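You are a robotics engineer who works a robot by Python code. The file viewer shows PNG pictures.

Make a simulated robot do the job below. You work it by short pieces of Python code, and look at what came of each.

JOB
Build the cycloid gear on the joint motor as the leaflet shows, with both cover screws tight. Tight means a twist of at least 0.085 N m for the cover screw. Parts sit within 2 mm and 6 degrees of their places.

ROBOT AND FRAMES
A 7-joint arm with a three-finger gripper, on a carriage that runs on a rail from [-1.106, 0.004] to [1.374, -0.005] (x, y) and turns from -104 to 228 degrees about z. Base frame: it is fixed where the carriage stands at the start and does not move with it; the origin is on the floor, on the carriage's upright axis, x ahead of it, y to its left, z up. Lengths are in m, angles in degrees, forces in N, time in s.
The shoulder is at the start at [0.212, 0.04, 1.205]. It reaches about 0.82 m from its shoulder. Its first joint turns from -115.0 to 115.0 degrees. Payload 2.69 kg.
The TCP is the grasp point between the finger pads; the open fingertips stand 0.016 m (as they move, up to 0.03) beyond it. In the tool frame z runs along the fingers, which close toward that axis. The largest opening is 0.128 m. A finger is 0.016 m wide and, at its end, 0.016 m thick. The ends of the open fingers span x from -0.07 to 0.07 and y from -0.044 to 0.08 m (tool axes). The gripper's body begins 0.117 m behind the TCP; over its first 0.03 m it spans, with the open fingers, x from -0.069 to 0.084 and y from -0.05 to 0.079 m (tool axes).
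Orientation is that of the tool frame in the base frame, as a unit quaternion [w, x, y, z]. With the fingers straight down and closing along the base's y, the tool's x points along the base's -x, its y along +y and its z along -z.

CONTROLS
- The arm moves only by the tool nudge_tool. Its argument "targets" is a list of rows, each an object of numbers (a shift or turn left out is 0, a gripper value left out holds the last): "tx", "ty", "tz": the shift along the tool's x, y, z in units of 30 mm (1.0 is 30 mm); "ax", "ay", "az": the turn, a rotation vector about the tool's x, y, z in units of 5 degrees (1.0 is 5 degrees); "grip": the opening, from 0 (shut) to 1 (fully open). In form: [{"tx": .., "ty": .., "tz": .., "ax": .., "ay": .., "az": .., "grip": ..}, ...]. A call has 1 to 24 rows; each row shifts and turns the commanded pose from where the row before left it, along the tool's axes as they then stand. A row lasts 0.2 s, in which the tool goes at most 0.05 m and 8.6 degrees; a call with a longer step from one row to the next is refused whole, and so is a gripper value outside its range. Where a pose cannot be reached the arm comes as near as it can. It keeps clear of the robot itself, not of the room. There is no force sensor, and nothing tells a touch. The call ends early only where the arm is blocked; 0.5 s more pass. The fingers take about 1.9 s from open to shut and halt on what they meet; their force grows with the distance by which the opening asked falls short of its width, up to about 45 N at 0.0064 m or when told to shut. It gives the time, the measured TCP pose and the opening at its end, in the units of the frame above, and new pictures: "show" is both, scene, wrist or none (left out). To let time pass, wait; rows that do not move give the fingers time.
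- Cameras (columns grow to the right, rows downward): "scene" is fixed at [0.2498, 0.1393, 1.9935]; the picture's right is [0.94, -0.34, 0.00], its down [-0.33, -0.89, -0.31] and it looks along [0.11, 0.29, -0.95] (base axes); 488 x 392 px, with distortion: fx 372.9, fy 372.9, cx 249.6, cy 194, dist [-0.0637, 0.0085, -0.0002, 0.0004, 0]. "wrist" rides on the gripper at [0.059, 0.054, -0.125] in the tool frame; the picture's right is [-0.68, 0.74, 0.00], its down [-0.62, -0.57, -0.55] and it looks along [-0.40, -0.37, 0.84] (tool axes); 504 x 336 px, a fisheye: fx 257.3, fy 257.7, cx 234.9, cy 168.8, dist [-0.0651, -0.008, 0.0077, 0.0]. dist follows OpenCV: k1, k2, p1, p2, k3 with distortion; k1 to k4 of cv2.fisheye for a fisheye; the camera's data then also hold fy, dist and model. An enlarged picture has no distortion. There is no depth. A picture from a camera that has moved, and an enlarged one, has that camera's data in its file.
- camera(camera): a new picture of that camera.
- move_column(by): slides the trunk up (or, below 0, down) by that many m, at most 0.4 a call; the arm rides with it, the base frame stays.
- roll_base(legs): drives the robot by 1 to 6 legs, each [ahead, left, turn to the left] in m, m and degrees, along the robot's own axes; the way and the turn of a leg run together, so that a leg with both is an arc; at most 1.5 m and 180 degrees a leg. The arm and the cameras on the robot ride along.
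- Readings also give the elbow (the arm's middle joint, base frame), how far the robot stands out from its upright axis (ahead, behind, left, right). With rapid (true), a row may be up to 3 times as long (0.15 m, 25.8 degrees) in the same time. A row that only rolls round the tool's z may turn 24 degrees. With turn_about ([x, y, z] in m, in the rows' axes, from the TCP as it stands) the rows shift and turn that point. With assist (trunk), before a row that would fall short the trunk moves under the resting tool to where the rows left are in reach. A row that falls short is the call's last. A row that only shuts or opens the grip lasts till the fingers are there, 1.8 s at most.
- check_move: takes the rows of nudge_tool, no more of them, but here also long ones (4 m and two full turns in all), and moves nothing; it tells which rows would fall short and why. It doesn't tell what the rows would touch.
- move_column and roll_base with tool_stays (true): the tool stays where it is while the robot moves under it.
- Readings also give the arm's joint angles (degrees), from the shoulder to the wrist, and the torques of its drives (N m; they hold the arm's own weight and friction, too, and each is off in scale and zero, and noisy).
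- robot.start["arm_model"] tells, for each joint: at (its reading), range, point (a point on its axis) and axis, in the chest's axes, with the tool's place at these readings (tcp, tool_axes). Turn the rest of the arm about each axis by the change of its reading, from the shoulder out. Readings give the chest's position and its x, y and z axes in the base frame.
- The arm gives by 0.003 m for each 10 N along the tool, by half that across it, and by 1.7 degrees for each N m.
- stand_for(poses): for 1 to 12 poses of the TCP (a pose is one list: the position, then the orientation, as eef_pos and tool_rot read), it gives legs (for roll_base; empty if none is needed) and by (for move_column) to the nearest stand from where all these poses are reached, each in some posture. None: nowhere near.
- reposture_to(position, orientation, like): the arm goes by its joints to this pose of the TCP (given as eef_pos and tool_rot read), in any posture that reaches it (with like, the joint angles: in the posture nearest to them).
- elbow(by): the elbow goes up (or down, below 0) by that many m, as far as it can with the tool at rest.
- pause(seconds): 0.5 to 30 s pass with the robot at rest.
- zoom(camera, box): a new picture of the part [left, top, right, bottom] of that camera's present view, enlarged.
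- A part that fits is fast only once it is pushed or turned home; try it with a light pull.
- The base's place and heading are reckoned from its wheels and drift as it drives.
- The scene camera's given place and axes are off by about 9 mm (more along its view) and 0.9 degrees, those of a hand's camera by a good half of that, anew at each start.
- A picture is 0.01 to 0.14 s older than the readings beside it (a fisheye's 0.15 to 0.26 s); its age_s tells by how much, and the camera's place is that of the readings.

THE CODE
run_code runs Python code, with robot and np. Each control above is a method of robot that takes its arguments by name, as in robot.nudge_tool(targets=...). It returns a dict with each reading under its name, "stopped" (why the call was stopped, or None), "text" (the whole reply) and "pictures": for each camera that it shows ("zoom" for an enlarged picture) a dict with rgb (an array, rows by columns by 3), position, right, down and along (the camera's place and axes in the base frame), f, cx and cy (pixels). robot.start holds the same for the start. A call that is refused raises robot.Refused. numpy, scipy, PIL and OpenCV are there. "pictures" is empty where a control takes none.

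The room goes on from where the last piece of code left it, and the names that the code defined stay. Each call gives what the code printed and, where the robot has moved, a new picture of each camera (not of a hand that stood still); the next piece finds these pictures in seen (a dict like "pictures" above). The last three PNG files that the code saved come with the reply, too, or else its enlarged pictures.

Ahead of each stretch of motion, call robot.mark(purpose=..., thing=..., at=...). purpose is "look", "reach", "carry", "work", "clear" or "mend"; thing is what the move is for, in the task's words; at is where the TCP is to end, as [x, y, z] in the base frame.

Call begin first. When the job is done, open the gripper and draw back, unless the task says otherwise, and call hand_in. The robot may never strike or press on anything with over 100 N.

Request:
begin()

```text
The code runs in /workdir/runs/start0.
time_s: 0.0
eef_pos: [0.5739, 0.0954, 1.1409]
tool_rot: [0.001, 0.0, 1.0, 0.0]
finger_gap: 0.1278
joint angles: [-14.7, 6.0, 21.5, 91.5, -22.5, 79.2, -13.7]
joint torques: [-0.04, -0.28, -12.27, -5.66, 0.03, -0.06, -0.06]
elbow: [0.3491, 0.0594, 1.4772]
trunk travel left (down, up): [-0.842, 0.148]
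robot x, y, heading: [0.0014, -0.0014, 0.0]
stands out: [1.585, 1.316, 0.263, 0.218]
chest position: [-0.0004, 0.0001, 1.2246]
chest axes: [[1.0, 0.0, 0.0], [0.0, 1.0, 0.0], [0.0, 0.0, 1.0]]
at 0 s; pictures: scene, wrist
```

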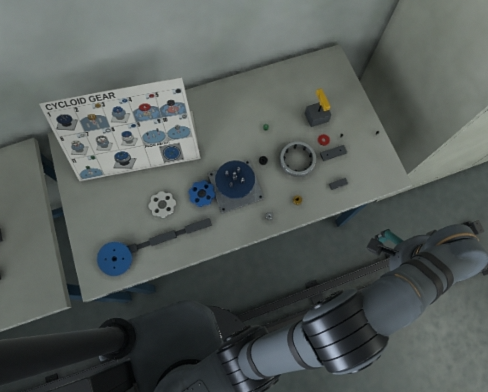

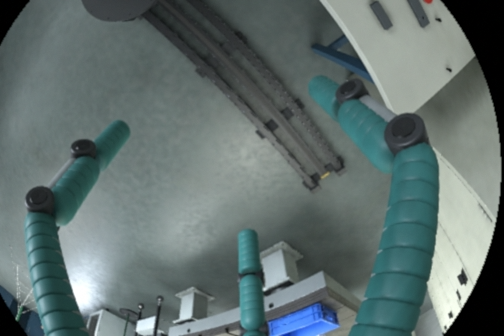

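```python
from PIL import Image
import cv2, json
def save(p,name):
    Image.fromarray(p['rgb']).save(name)
print({k:(v if k not in('pictures',) else None) for k,v in robot.start.items()})
r=robot.zoom(camera='scene',box=[35,70,205,190])
p=r['pictures']['zoom']; print({k:v for k,v in p.items() if k!='rgb'},p['rgb'].shape)
save(p,'leaf.png')
r=robot.zoom(camera='scene',box=[180,100,390,240])
save(r['pictures']['zoom'],'parts.png')
r=robot.zoom(camera='scene',box=[85,160,245,290])
save(r['pictures']['zoom'],'parts2.png')
```

```text
{'stopped': None, 'text': 'time_s: 0.0\neef_pos: [0.5739, 0.0954, 1.1409]\ntool_rot: [0.001, 0.0, 1.0, 0.0]\nfinger_gap: 0.1278\njoint angles: [-14.7, 6.0, 21.5, 91.5, -22.5, 79.2, -13.7]\njoint torques: [-0.04, -0.28, -12.27, -5.66, 0.03, -0.06, -0.06]\nelbow: [0.3491, 0.0594, 1.4772]\ntrunk travel left (down, up): [-0.842, 0.148]\nrobot x, y, heading: [0.0014, -0.0014, 0.0]\nstands out: [1.585, 1.316, 0.263, 0.218]\nchest position: [-0.0004, 0.0001, 1.2246]\nchest axes: [[1.0, 0.0, 0.0], [0.0, 1.0, 0.0], [0.0, 0.0, 1.0]]', 'time_s': 0.0, 'eef_pos': [0.5739, 0.0954, 1.1409], 'tool_rot': [0.001, 0.0, 1.0, 0.0], 'finger_gap': 0.1278, 'joint angles': [-14.7, 6.0, 21.5, 91.5, -22.5, 79.2, -13.7], 'joint torques': [-0.04, -0.28, -12.27, -5.66, 0.03, -0.06, -0.06], 'elbow': [0.3491, 0.0594, 1.4772], 'trunk travel left (down, up)': [-0.842, 0.148], 'robot x, y, heading': [0.0014, -0.0014, 0.0], 'stands out': [1.585, 1.316, 0.263, 0.218], 'chest position': [-0.0004, 0.0001, 1.2246], 'chest axes': [[1.0, 0.0, 0.0], [0.0, 1.0, 0.0], [0.0, 0.0, 1.0]], 'pictures': None, 'arm_model': {'at': [-14.74, 6.0, 21.55, 91.47, -22.46, 79.17, -13.73], 'range': [[-112.0, 112.0], [-135.0, 135.0], [-18.0, 155.0], [2.0, 147.0], [-164.0, 164.0], [-164.0, 164.0], [-172.0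, 172.0]], 'point': [[0.06, 0.0, -0.1], [0.2118, 0.04, -0.02], [0.2118, 0.04, 0.0], [0.3484, 0.0609, 0.2542], [0.4298, 0.0735, 0.2574], [0.574, 0.0956, 0.1954], [0.574, 0.0956, 0.1254]], 'axis': [[0.0, 0.0, -1.0], [0.0, 0.0, -1.0], [-0.1519, 0.9884, 0.0], [-0.1519, 0.9884, 0.0], [0.9097, 0.1398, -0.3911], [0.2055, 0.8412, -0.5001], [0.0, 0.0, -1.0]], 'slides': [False, False, False, False, False, False, False], 'tcp': [0.574, 0.0956, -0.0846], 'tool_axes': [[-1.0, 0.0, 0.0], [0.0, 1.0, 0.0], [0.0, 0.0, -1.0]]}}
{'position': array([0.2498, 0.1393, 1.9935]), 'right': array([ 0.9392, -0.3434,  0.    ]), 'down': array([-0.3267, -0.8938, -0.3072]), 'along': array([ 0.1055,  0.2886, -0.9516]), 'f': 1032.6, 'cx': 611.5, 'cy': 377.8, 'age_s': 0.097} (392, 488, 3)
at 0 s; pictures: leaf.png, parts.png, parts2.png
```

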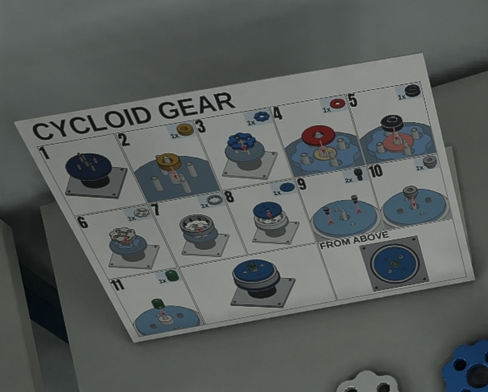

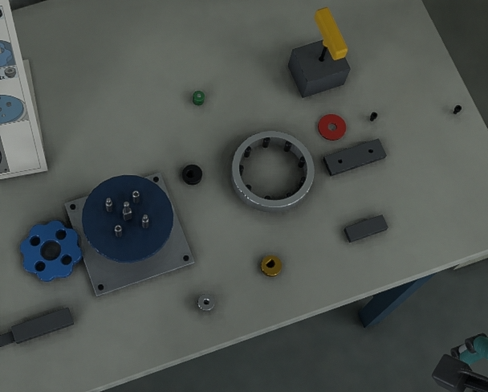

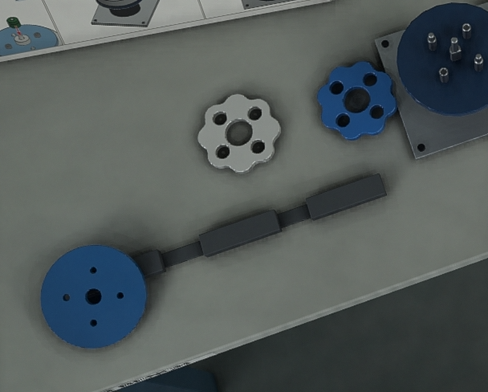

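```python
def zm(box,name=None,cam='scene',up=2):
    r=robot.zoom(camera=cam,box=list(box))
    p=r['pictures']['zoom']
    if name:
        im=Image.fromarray(p['rgb']); im=im.resize((im.width*up,im.height*up),Image.LANCZOS); im.save(name)
    return p
zm([45,92,115,148],'l1.png')
zm([100,85,170,141],'l2.png')
zm([130,82,200,138],'l3.png')
```

```text
at 0 s; pictures: l1.png, l2.png, l3.png
```

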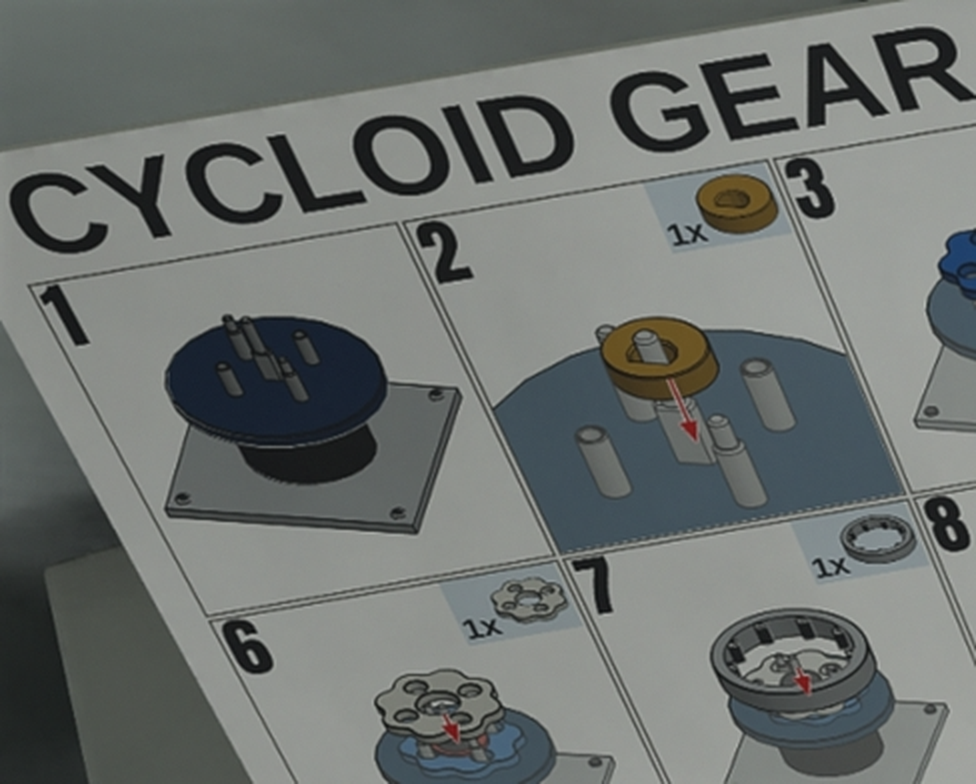

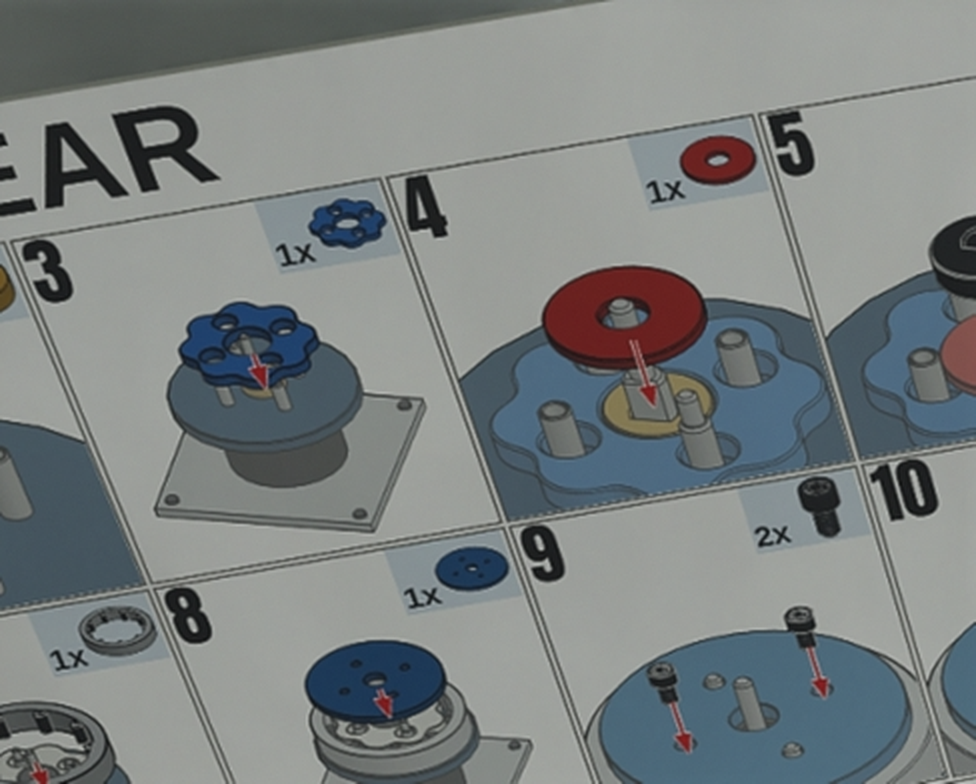

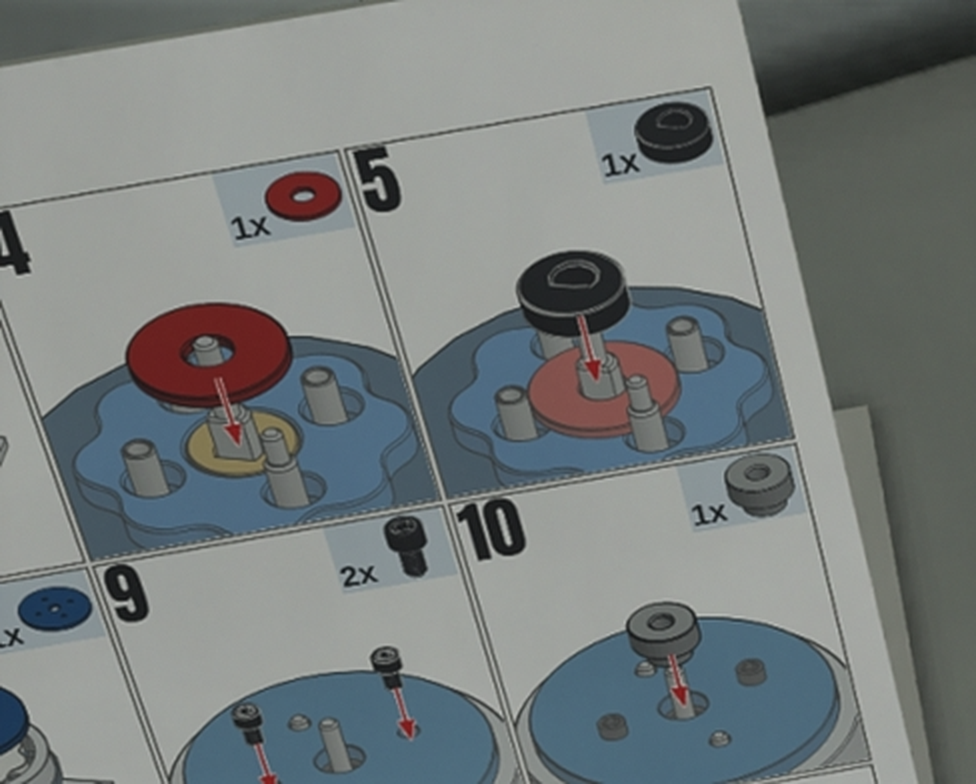

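```python
zm([58,125,128,181],'l4.png')
zm([100,118,170,174],'l5.png')
zm([135,112,205,168],'l6.png')
```

```text
at 0 s; pictures: l4.png, l5.png, l6.png
```

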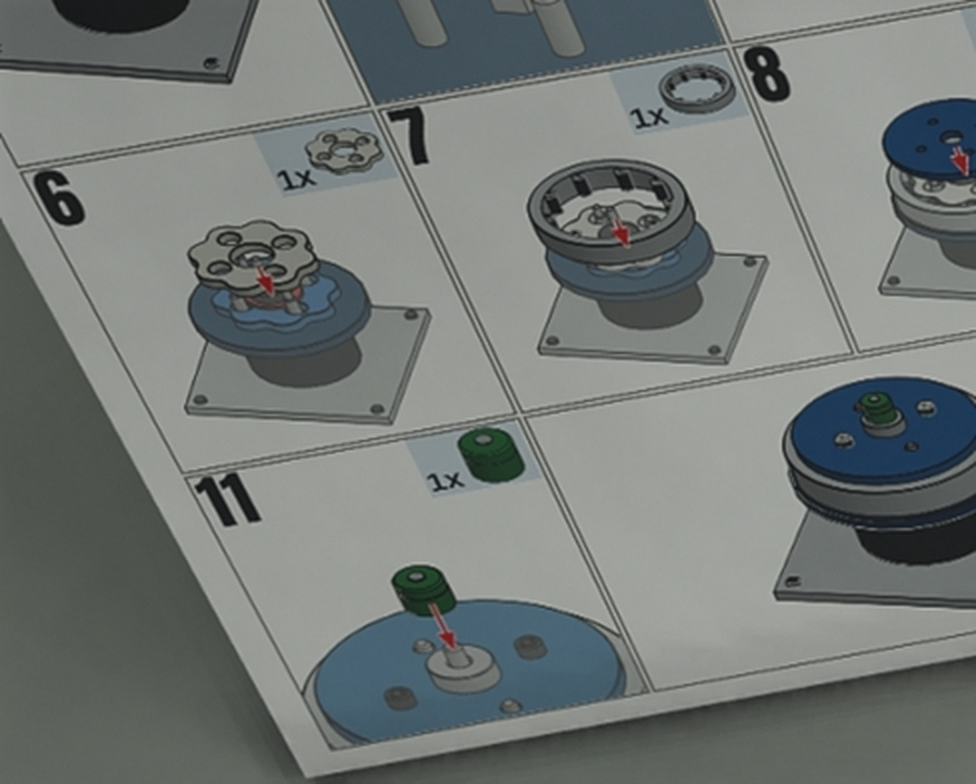

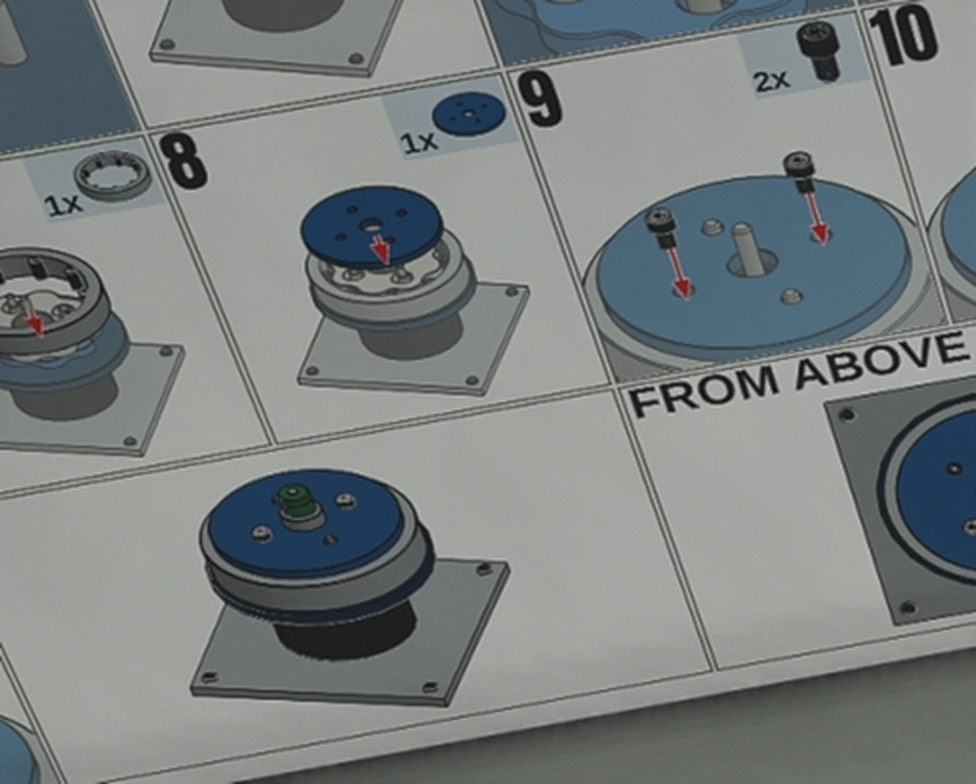

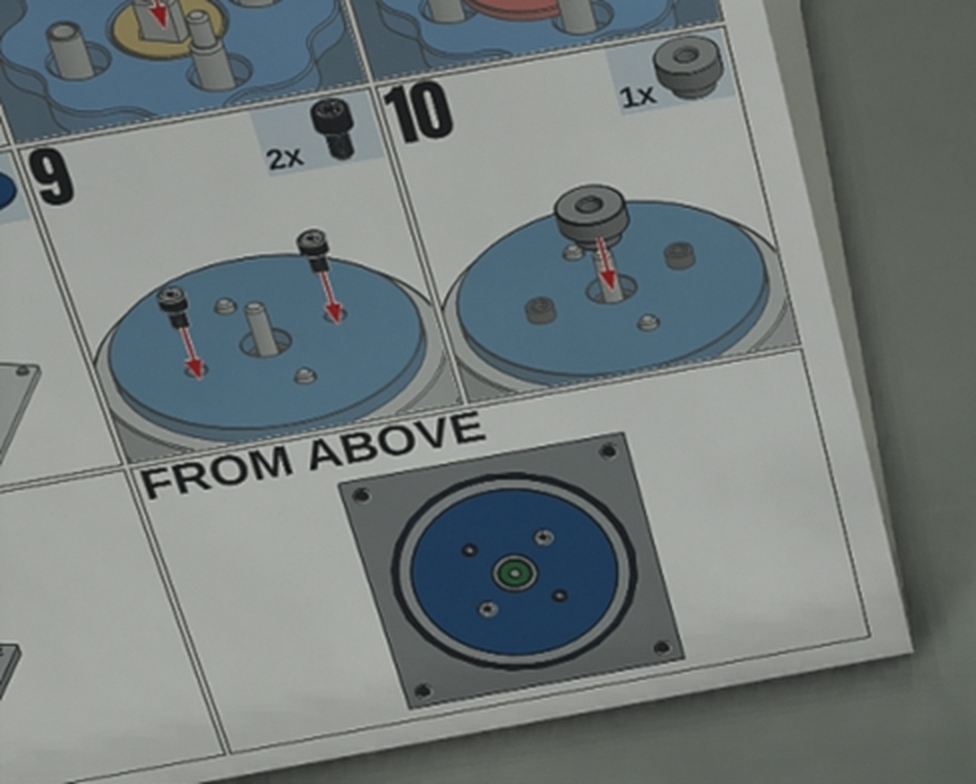

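```python
Z={}
Z['motor']=zm([201,152,271,208],'m.png')
Z['ring']=zm([254,125,324,181],'r.png')
Z['key']=zm([290,82,360,138],'k.png')
```

```text
at 0 s; pictures: m.png, r.png, k.png
```

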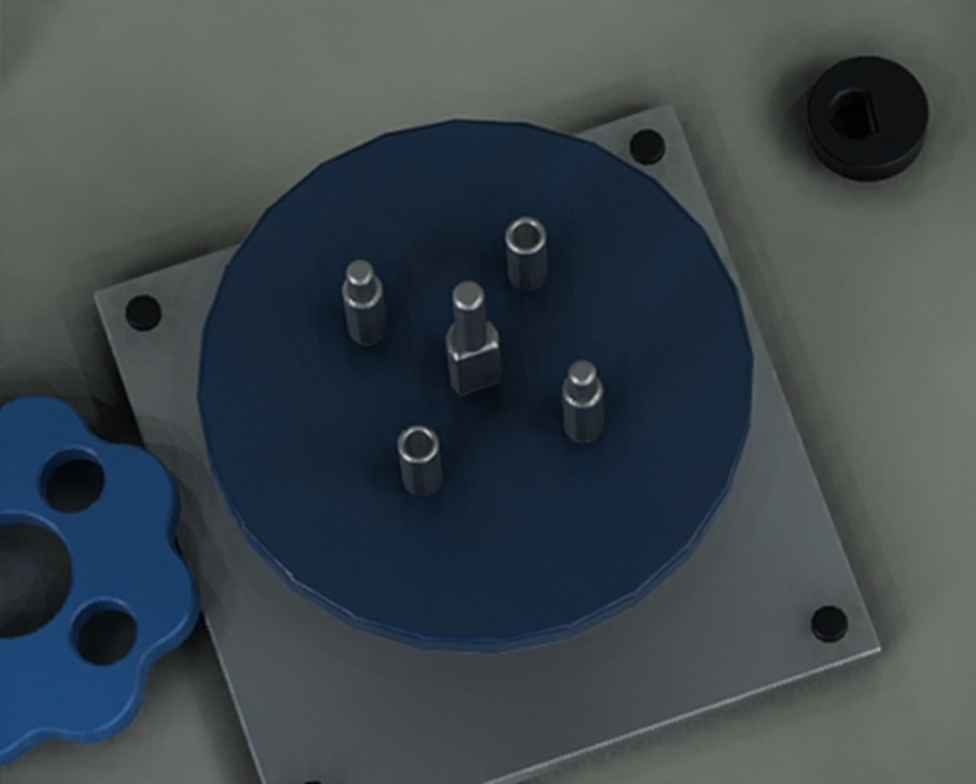

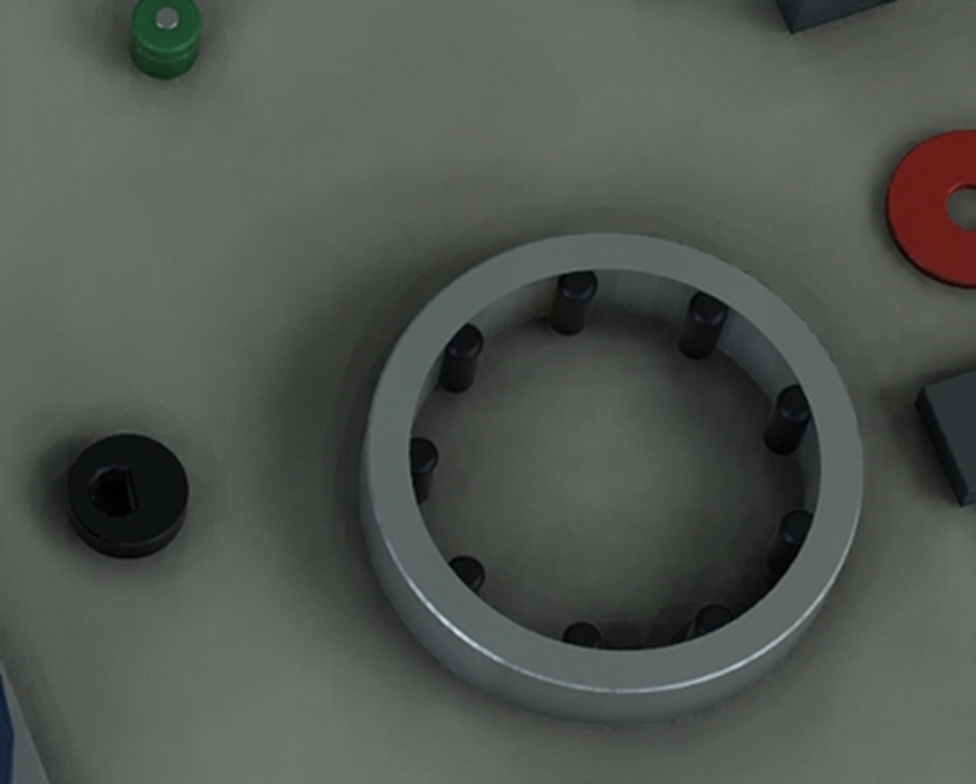

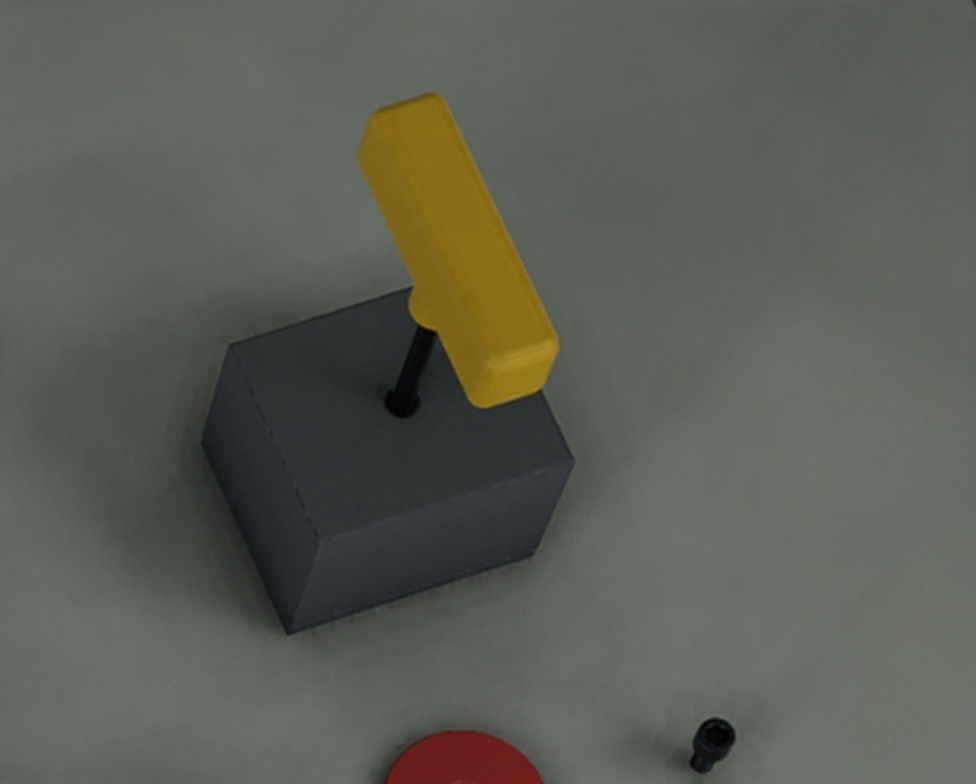

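```python
Z['scr']=zm([314,115,384,171],'s.png')
Z['cam']=zm([250,178,320,234],'c.png')
Z['discs']=zm([146,172,216,228],'d.png')
```

```text
at 0 s; pictures: s.png, c.png, d.png
```

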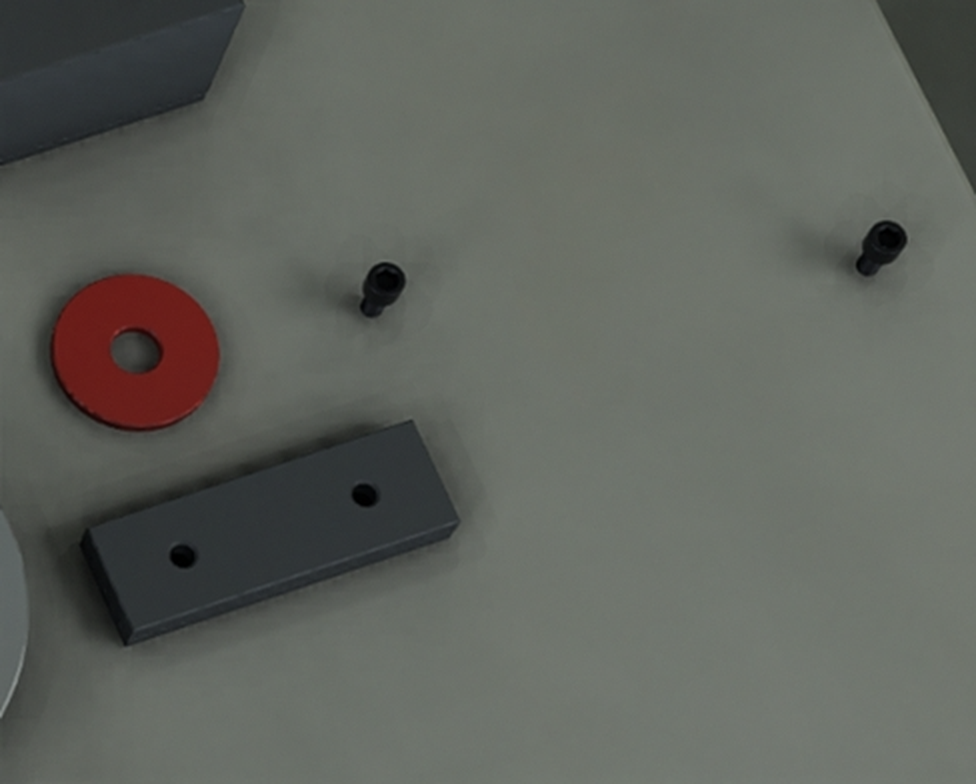

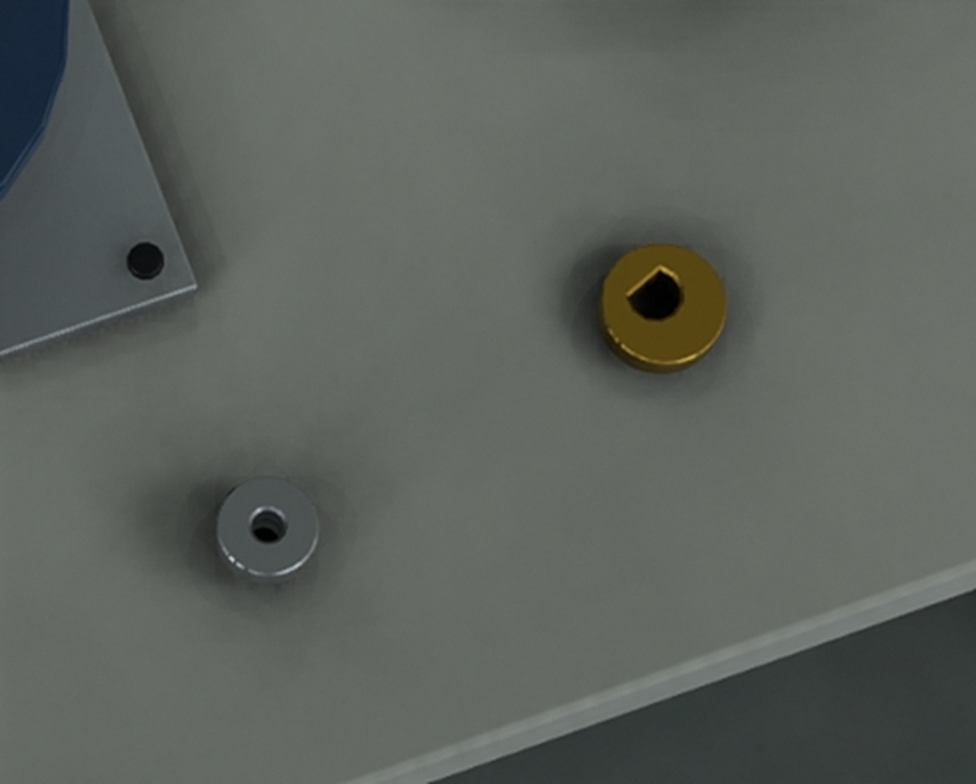

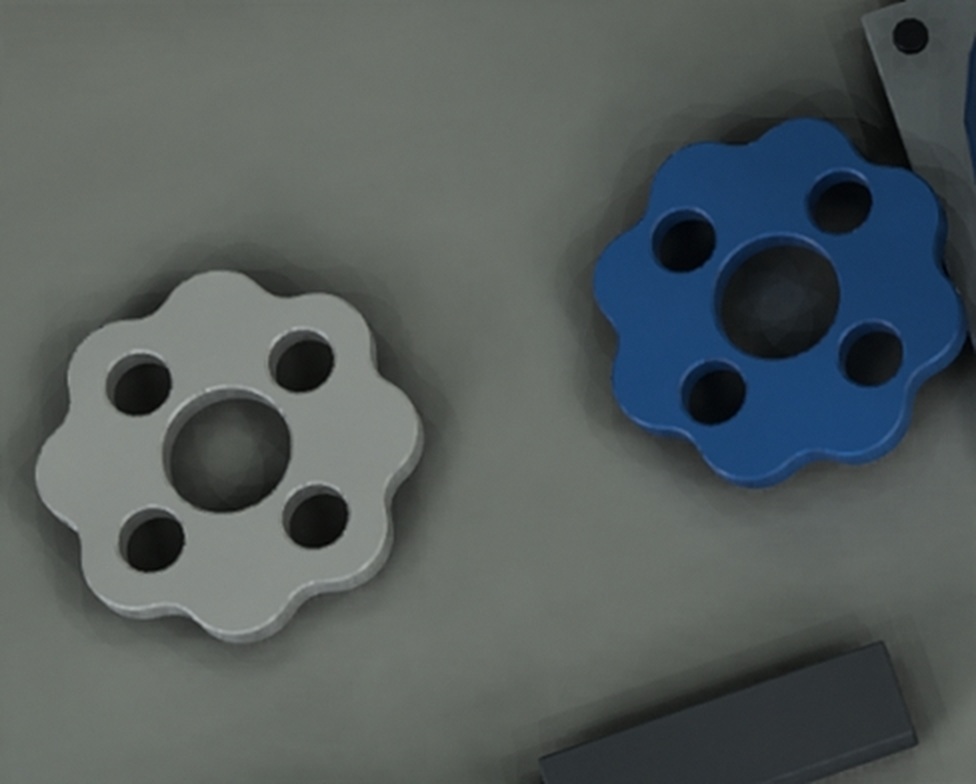

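```python
Z['cover']=zm([85,228,155,284],'cv.png')
Z['rest']=zm([145,200,215,256],'re.png')
Z['green']=zm([240,110,300,158],'g.png')
```

```text
at 0 s; pictures: cv.png, re.png, g.png
```

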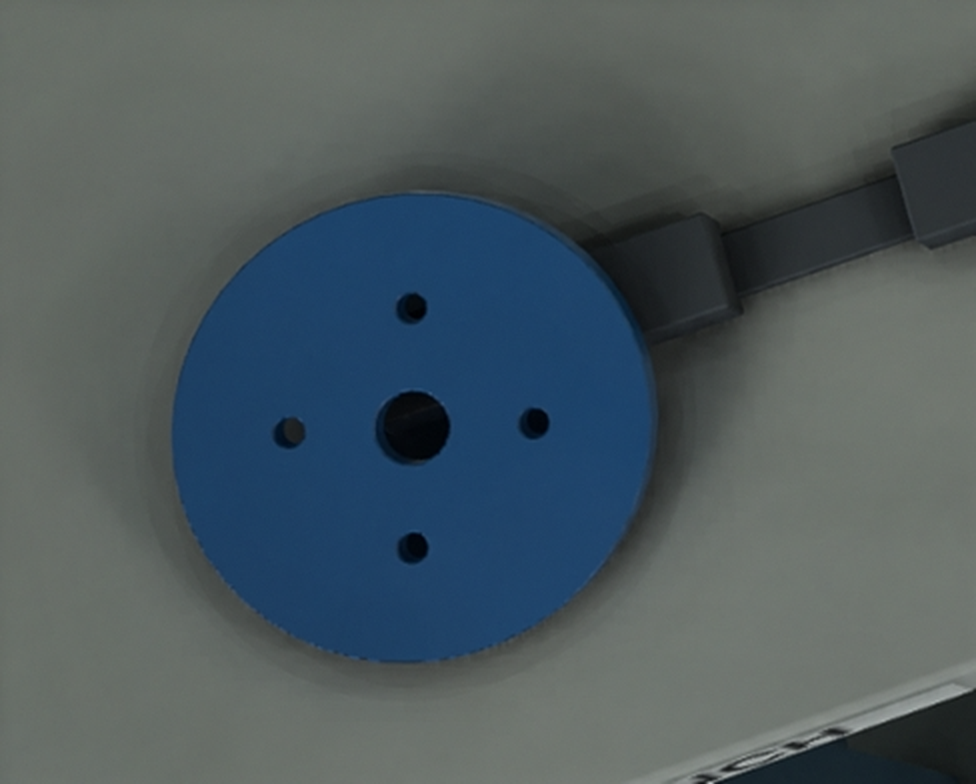

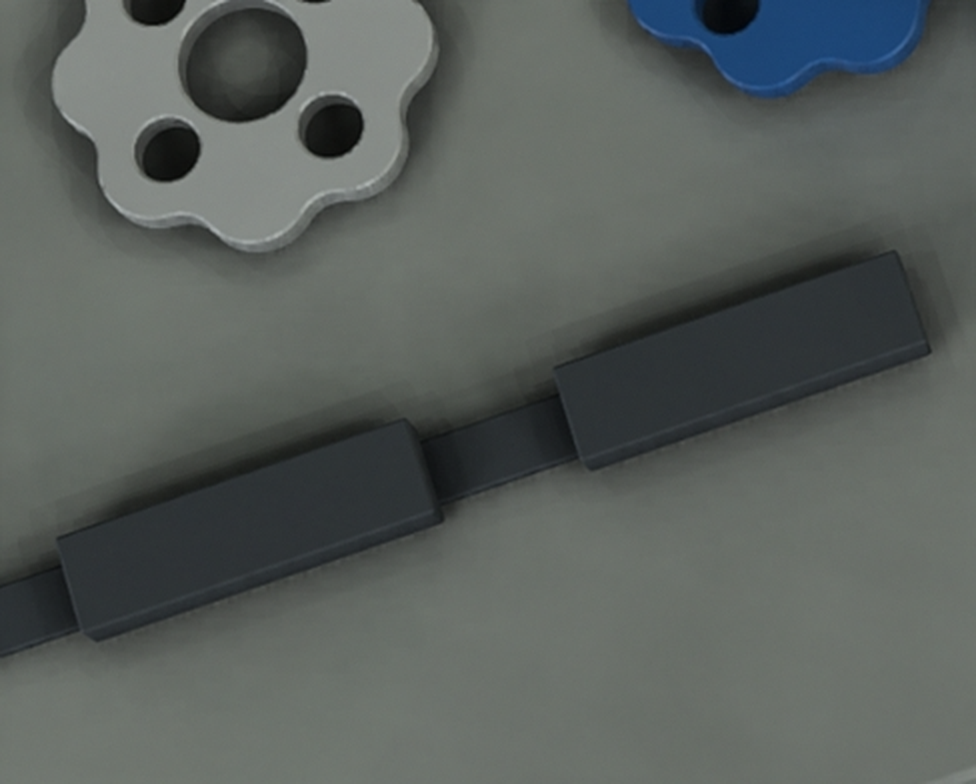

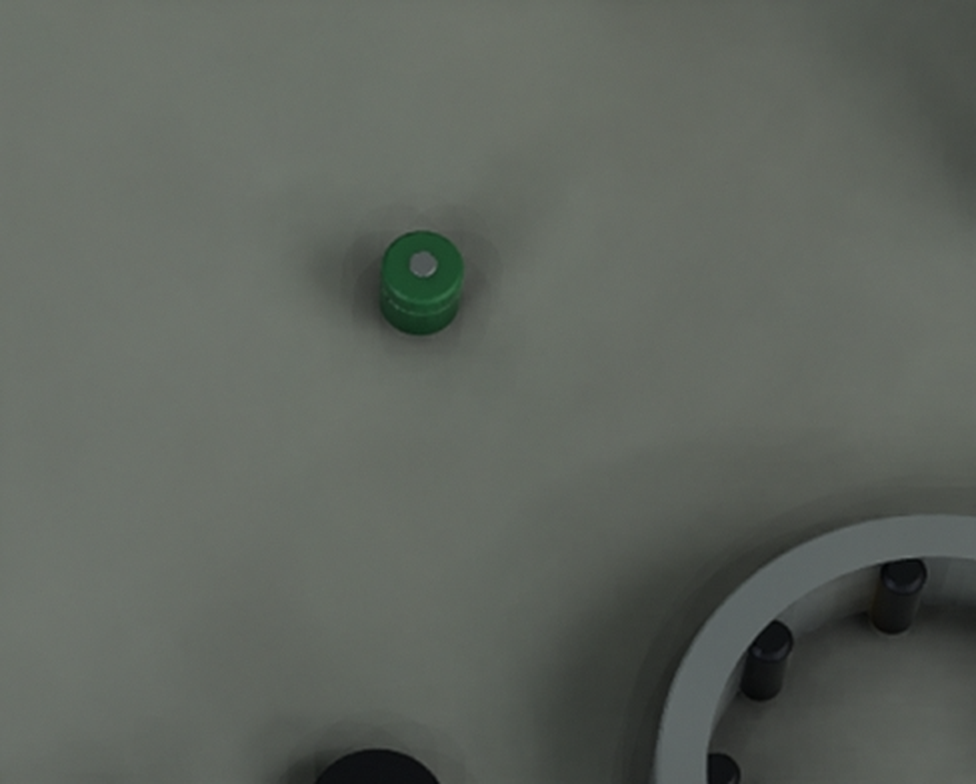

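```python
from scipy.spatial.transform import Rotation as Rot
def q2R(q): return Rot.from_quat([q[1],q[2],q[3],q[0]]).as_matrix()
def R2q(R):
    q=Rot.from_matrix(R).as_quat(); return [q[3],q[0],q[1],q[2]]
print({k:v for k,v in robot.start['pictures']['scene'].items() if k!='rgb'})
print({k:v for k,v in robot.start['pictures']['wrist'].items() if k!='rgb'})
W0=zm([340,0,490,100],'w0.png',cam='wrist')
print({k:v for k,v in W0.items() if k!='rgb'}, W0['rgb'].shape)
im=Image.fromarray(robot.start['pictures']['wrist']['rgb']); im.resize((1008,672),Image.LANCZOS).save('w1.png')
Z['blk']=zm([315,135,385,191],'b.png')
```

```text
{'position': array([0.2498, 0.1393, 1.9935]), 'right': array([ 0.9392, -0.3434,  0.    ]), 'down': array([-0.3267, -0.8938, -0.3072]), 'along': array([ 0.1055,  0.2886, -0.9516]), 'f': 372.9, 'cx': 249.6, 'cy': 194.0, 'fy': 372.9, 'dist': array([-0.0637,  0.0085, -0.0002,  0.0004,  0.    ]), 'model': 'radial', 'age_s': 0.097}
{'position': array([0.5151, 0.1515, 1.2635]), 'right': array([ 0.6765,  0.7365, -0.0013]), 'down': array([ 0.6169, -0.5657,  0.5472]), 'along': array([ 0.4023, -0.3711, -0.8369]), 'f': 257.3, 'cx': 234.9, 'cy': 168.8, 'fy': 257.7, 'dist': array([-0.0651, -0.008 ,  0.0077,  0.    ]), 'model': 'fisheye', 'age_s': 0.219}
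{'position': array([0.5151, 0.1515, 1.2635]), 'right': array([ 0.6765,  0.7365, -0.0013]), 'down': array([ 0.6169, -0.5657,  0.5472]), 'along': array([ 0.4023, -0.3711, -0.8369]), 'f': 272.7, 'cx': -80.9, 'cy': 584.6, 'age_s': 0.219} (504, 504, 3)
at 0 s; pictures: w0.png, w1.png, b.png
```

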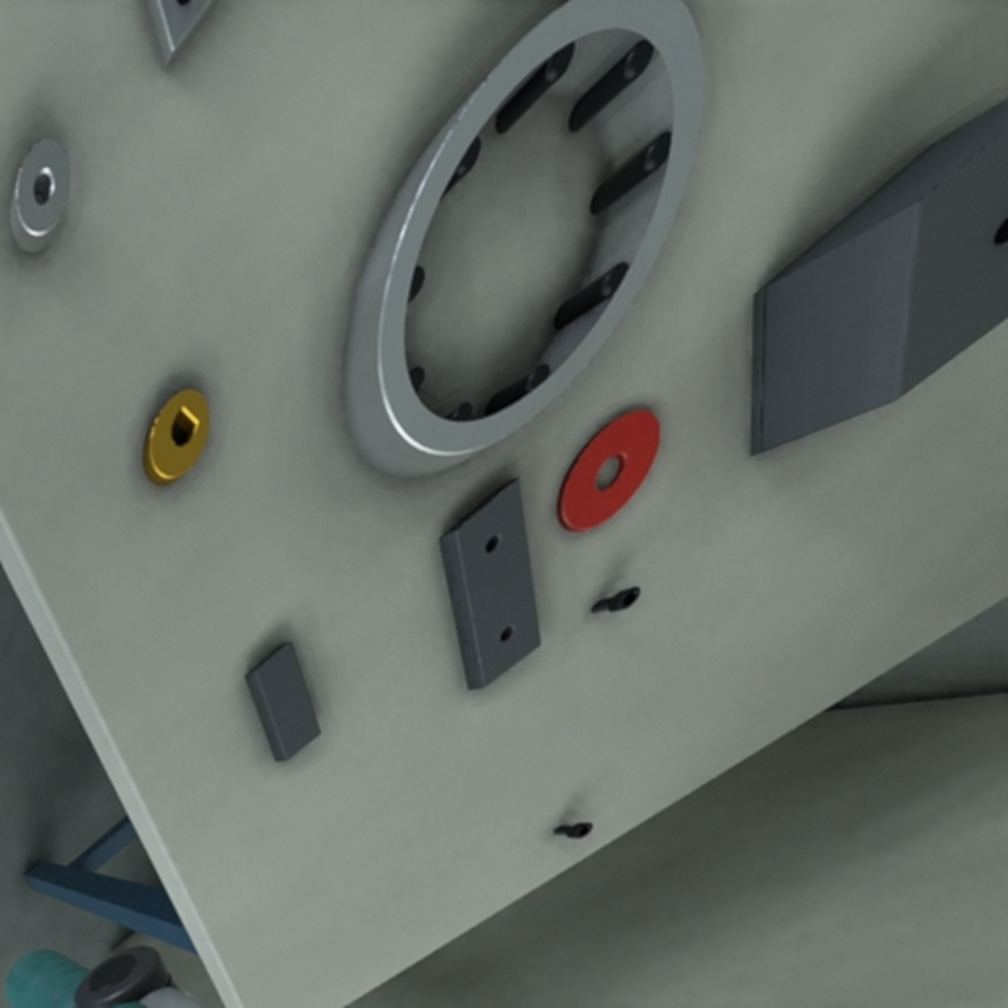

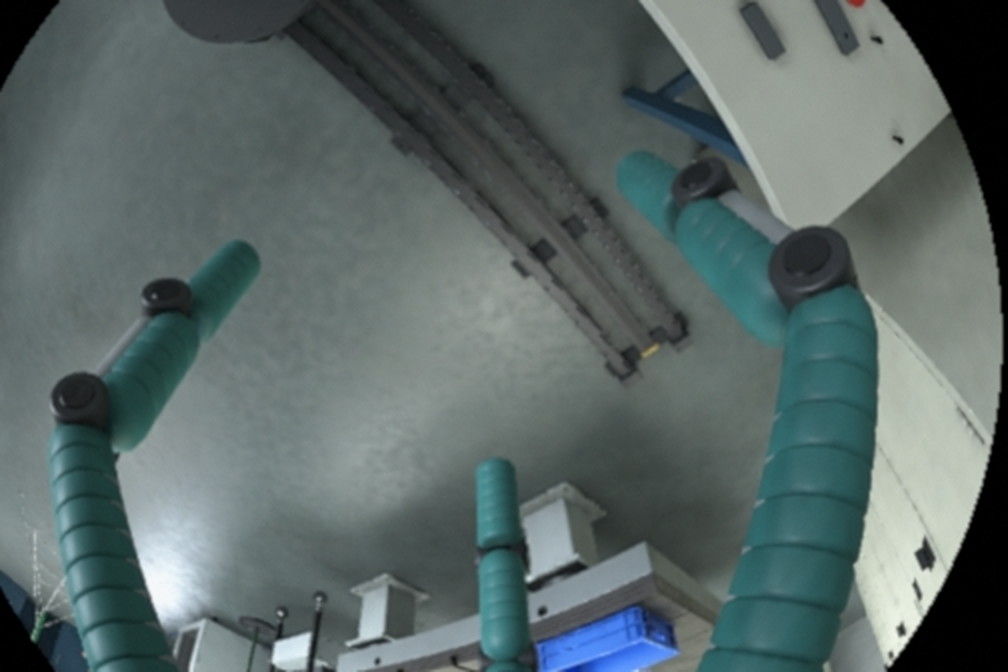

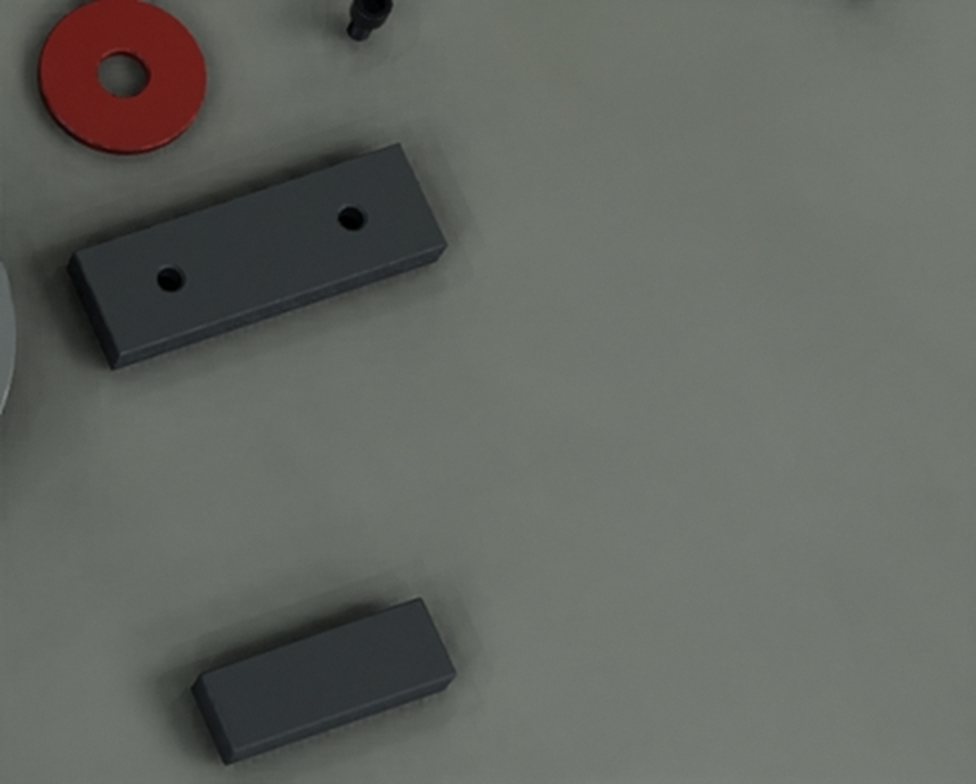

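```python
def ray(p,u,v,up=1):
    # u,v in upscaled image coordinates
    u=(u+0.5)/up-0.5; v=(v+0.5)/up-0.5
    if 'model' in p and p.get('dist') is not None:
        K=np.array([[p['f'],0,p['cx']],[0,p['fy'],p['cy']],[0,0,1.]])
        pt=np.array([[[u,v]]],float)
        if p['model']=='fisheye': x,y=cv2.fisheye.undistortPoints(pt,K,np.array(p['dist']))[0,0]
        else: x,y=cv2.undistortPoints(pt,K,np.array(p['dist']))[0,0]
    else:
        x=(u-p['cx'])/p['f']; y=(v-p['cy'])/p['f']
    d=x*p['right']+y*p['down']+p['along']
    return np.array(p['position']),d/np.linalg.norm(d)
def onz(p,u,v,z,up=1):
    o,d=ray(p,u,v,up); return o+d*(z-o[2])/d[2]
def tri(rays):
    A=np.zeros((3,3));b=np.zeros(3)
    for o,d in rays:
        M=np.eye(3)-np.outer(d,d);A+=M;b+=M@o
    X=np.linalg.solve(A,b)
    return X,[np.linalg.norm(np.cross(X-o,d)) for o,d in rays]
np.set_printoptions(precision=4,suppress=True,linewidth=150)
for n,(k,a,b) in dict(red=('scr',(136,350),(609,470)),h1=('scr',(183,555),(491,544)),h2=('scr',(365,494),(506,633)),
   s1tip=('scr',(370,310),(598,606)),s1top=('scr',(385,279),(630,596)),s2tip=('scr',(866,268),(560,830)),s2top=('scr',(886,237),(584,829)),
   cam=('cam',(664,303),(178,434)),bush=('cam',(268,525),(44,185)),plate=('cam',(196,287),(170,55))).items():
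    X,e=tri([ray(Z[k],*a,2),ray(W0,*b,2)]); print(n,X,np.round(e,4))
```

```text
red [0.7109 0.6196 0.7487] [0.0062 0.0062]
h1 [0.6984 0.5601 0.7491] [0.0063 0.0063]
h2 [0.755  0.5623 0.744 ] [0.0045 0.0045]
s1tip [0.7813 0.6126 0.7414] [0.0032 0.0032]
s1top [0.781  0.613  0.7591] [0.0035 0.0035]
s2tip [0.9213 0.5791 0.7361] [0.0018 0.0018]
s2top [0.9215 0.5802 0.752 ] [0.0014 0.0014]
cam [0.5218 0.4246 0.7754] [0.0128 0.0128]
bush [0.408  0.3952 0.8083] [0.0136 0.0136]
plate [0.4145 0.4623 0.7889] [0.0134 0.0134]
at 0 s; pictures: none, as the robot has not moved
```

```python
F0={}
F0['a']=zm([65,100,149,184],'fa.png',cam='wrist')
F0['b']=zm([295,60,379,144],'fb.png',cam='wrist')
F0['c']=zm([207,215,291,299],'fc.png',cam='wrist')
for k in F0: print({a:b for a,b in F0[k].items() if a!='rgb'},F0[k]['rgb'].shape)
```

```text
{'position': array([0.5151, 0.1515, 1.2635]), 'right': array([ 0.6765,  0.7365, -0.0013]), 'down': array([ 0.6169, -0.5657,  0.5472]), 'along': array([ 0.4023, -0.3711, -0.8369]), 'f': 1017.1, 'cx': 860.2, 'cy': 388.7, 'age_s': 0.219} (504, 504, 3)
{'position': array([0.5151, 0.1515, 1.2635]), 'right': array([ 0.6765,  0.7365, -0.0013]), 'down': array([ 0.6169, -0.5657,  0.5472]), 'along': array([ 0.4023, -0.3711, -0.8369]), 'f': 1071.0, 'cx': -257.1, 'cy': 591.4, 'age_s': 0.219} (504, 504, 3)
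{'position': array([0.5151, 0.1515, 1.2635]), 'right': array([ 0.6765,  0.7365, -0.0013]), 'down': array([ 0.6169, -0.5657,  0.5472]), 'along': array([ 0.4023, -0.3711, -0.8369]), 'f': 1271.4, 'cx': 170.6, 'cy': -231.5, 'age_s': 0.219} (504, 504, 3)
at 0 s; pictures: fa.png, fb.png, fc.png
```

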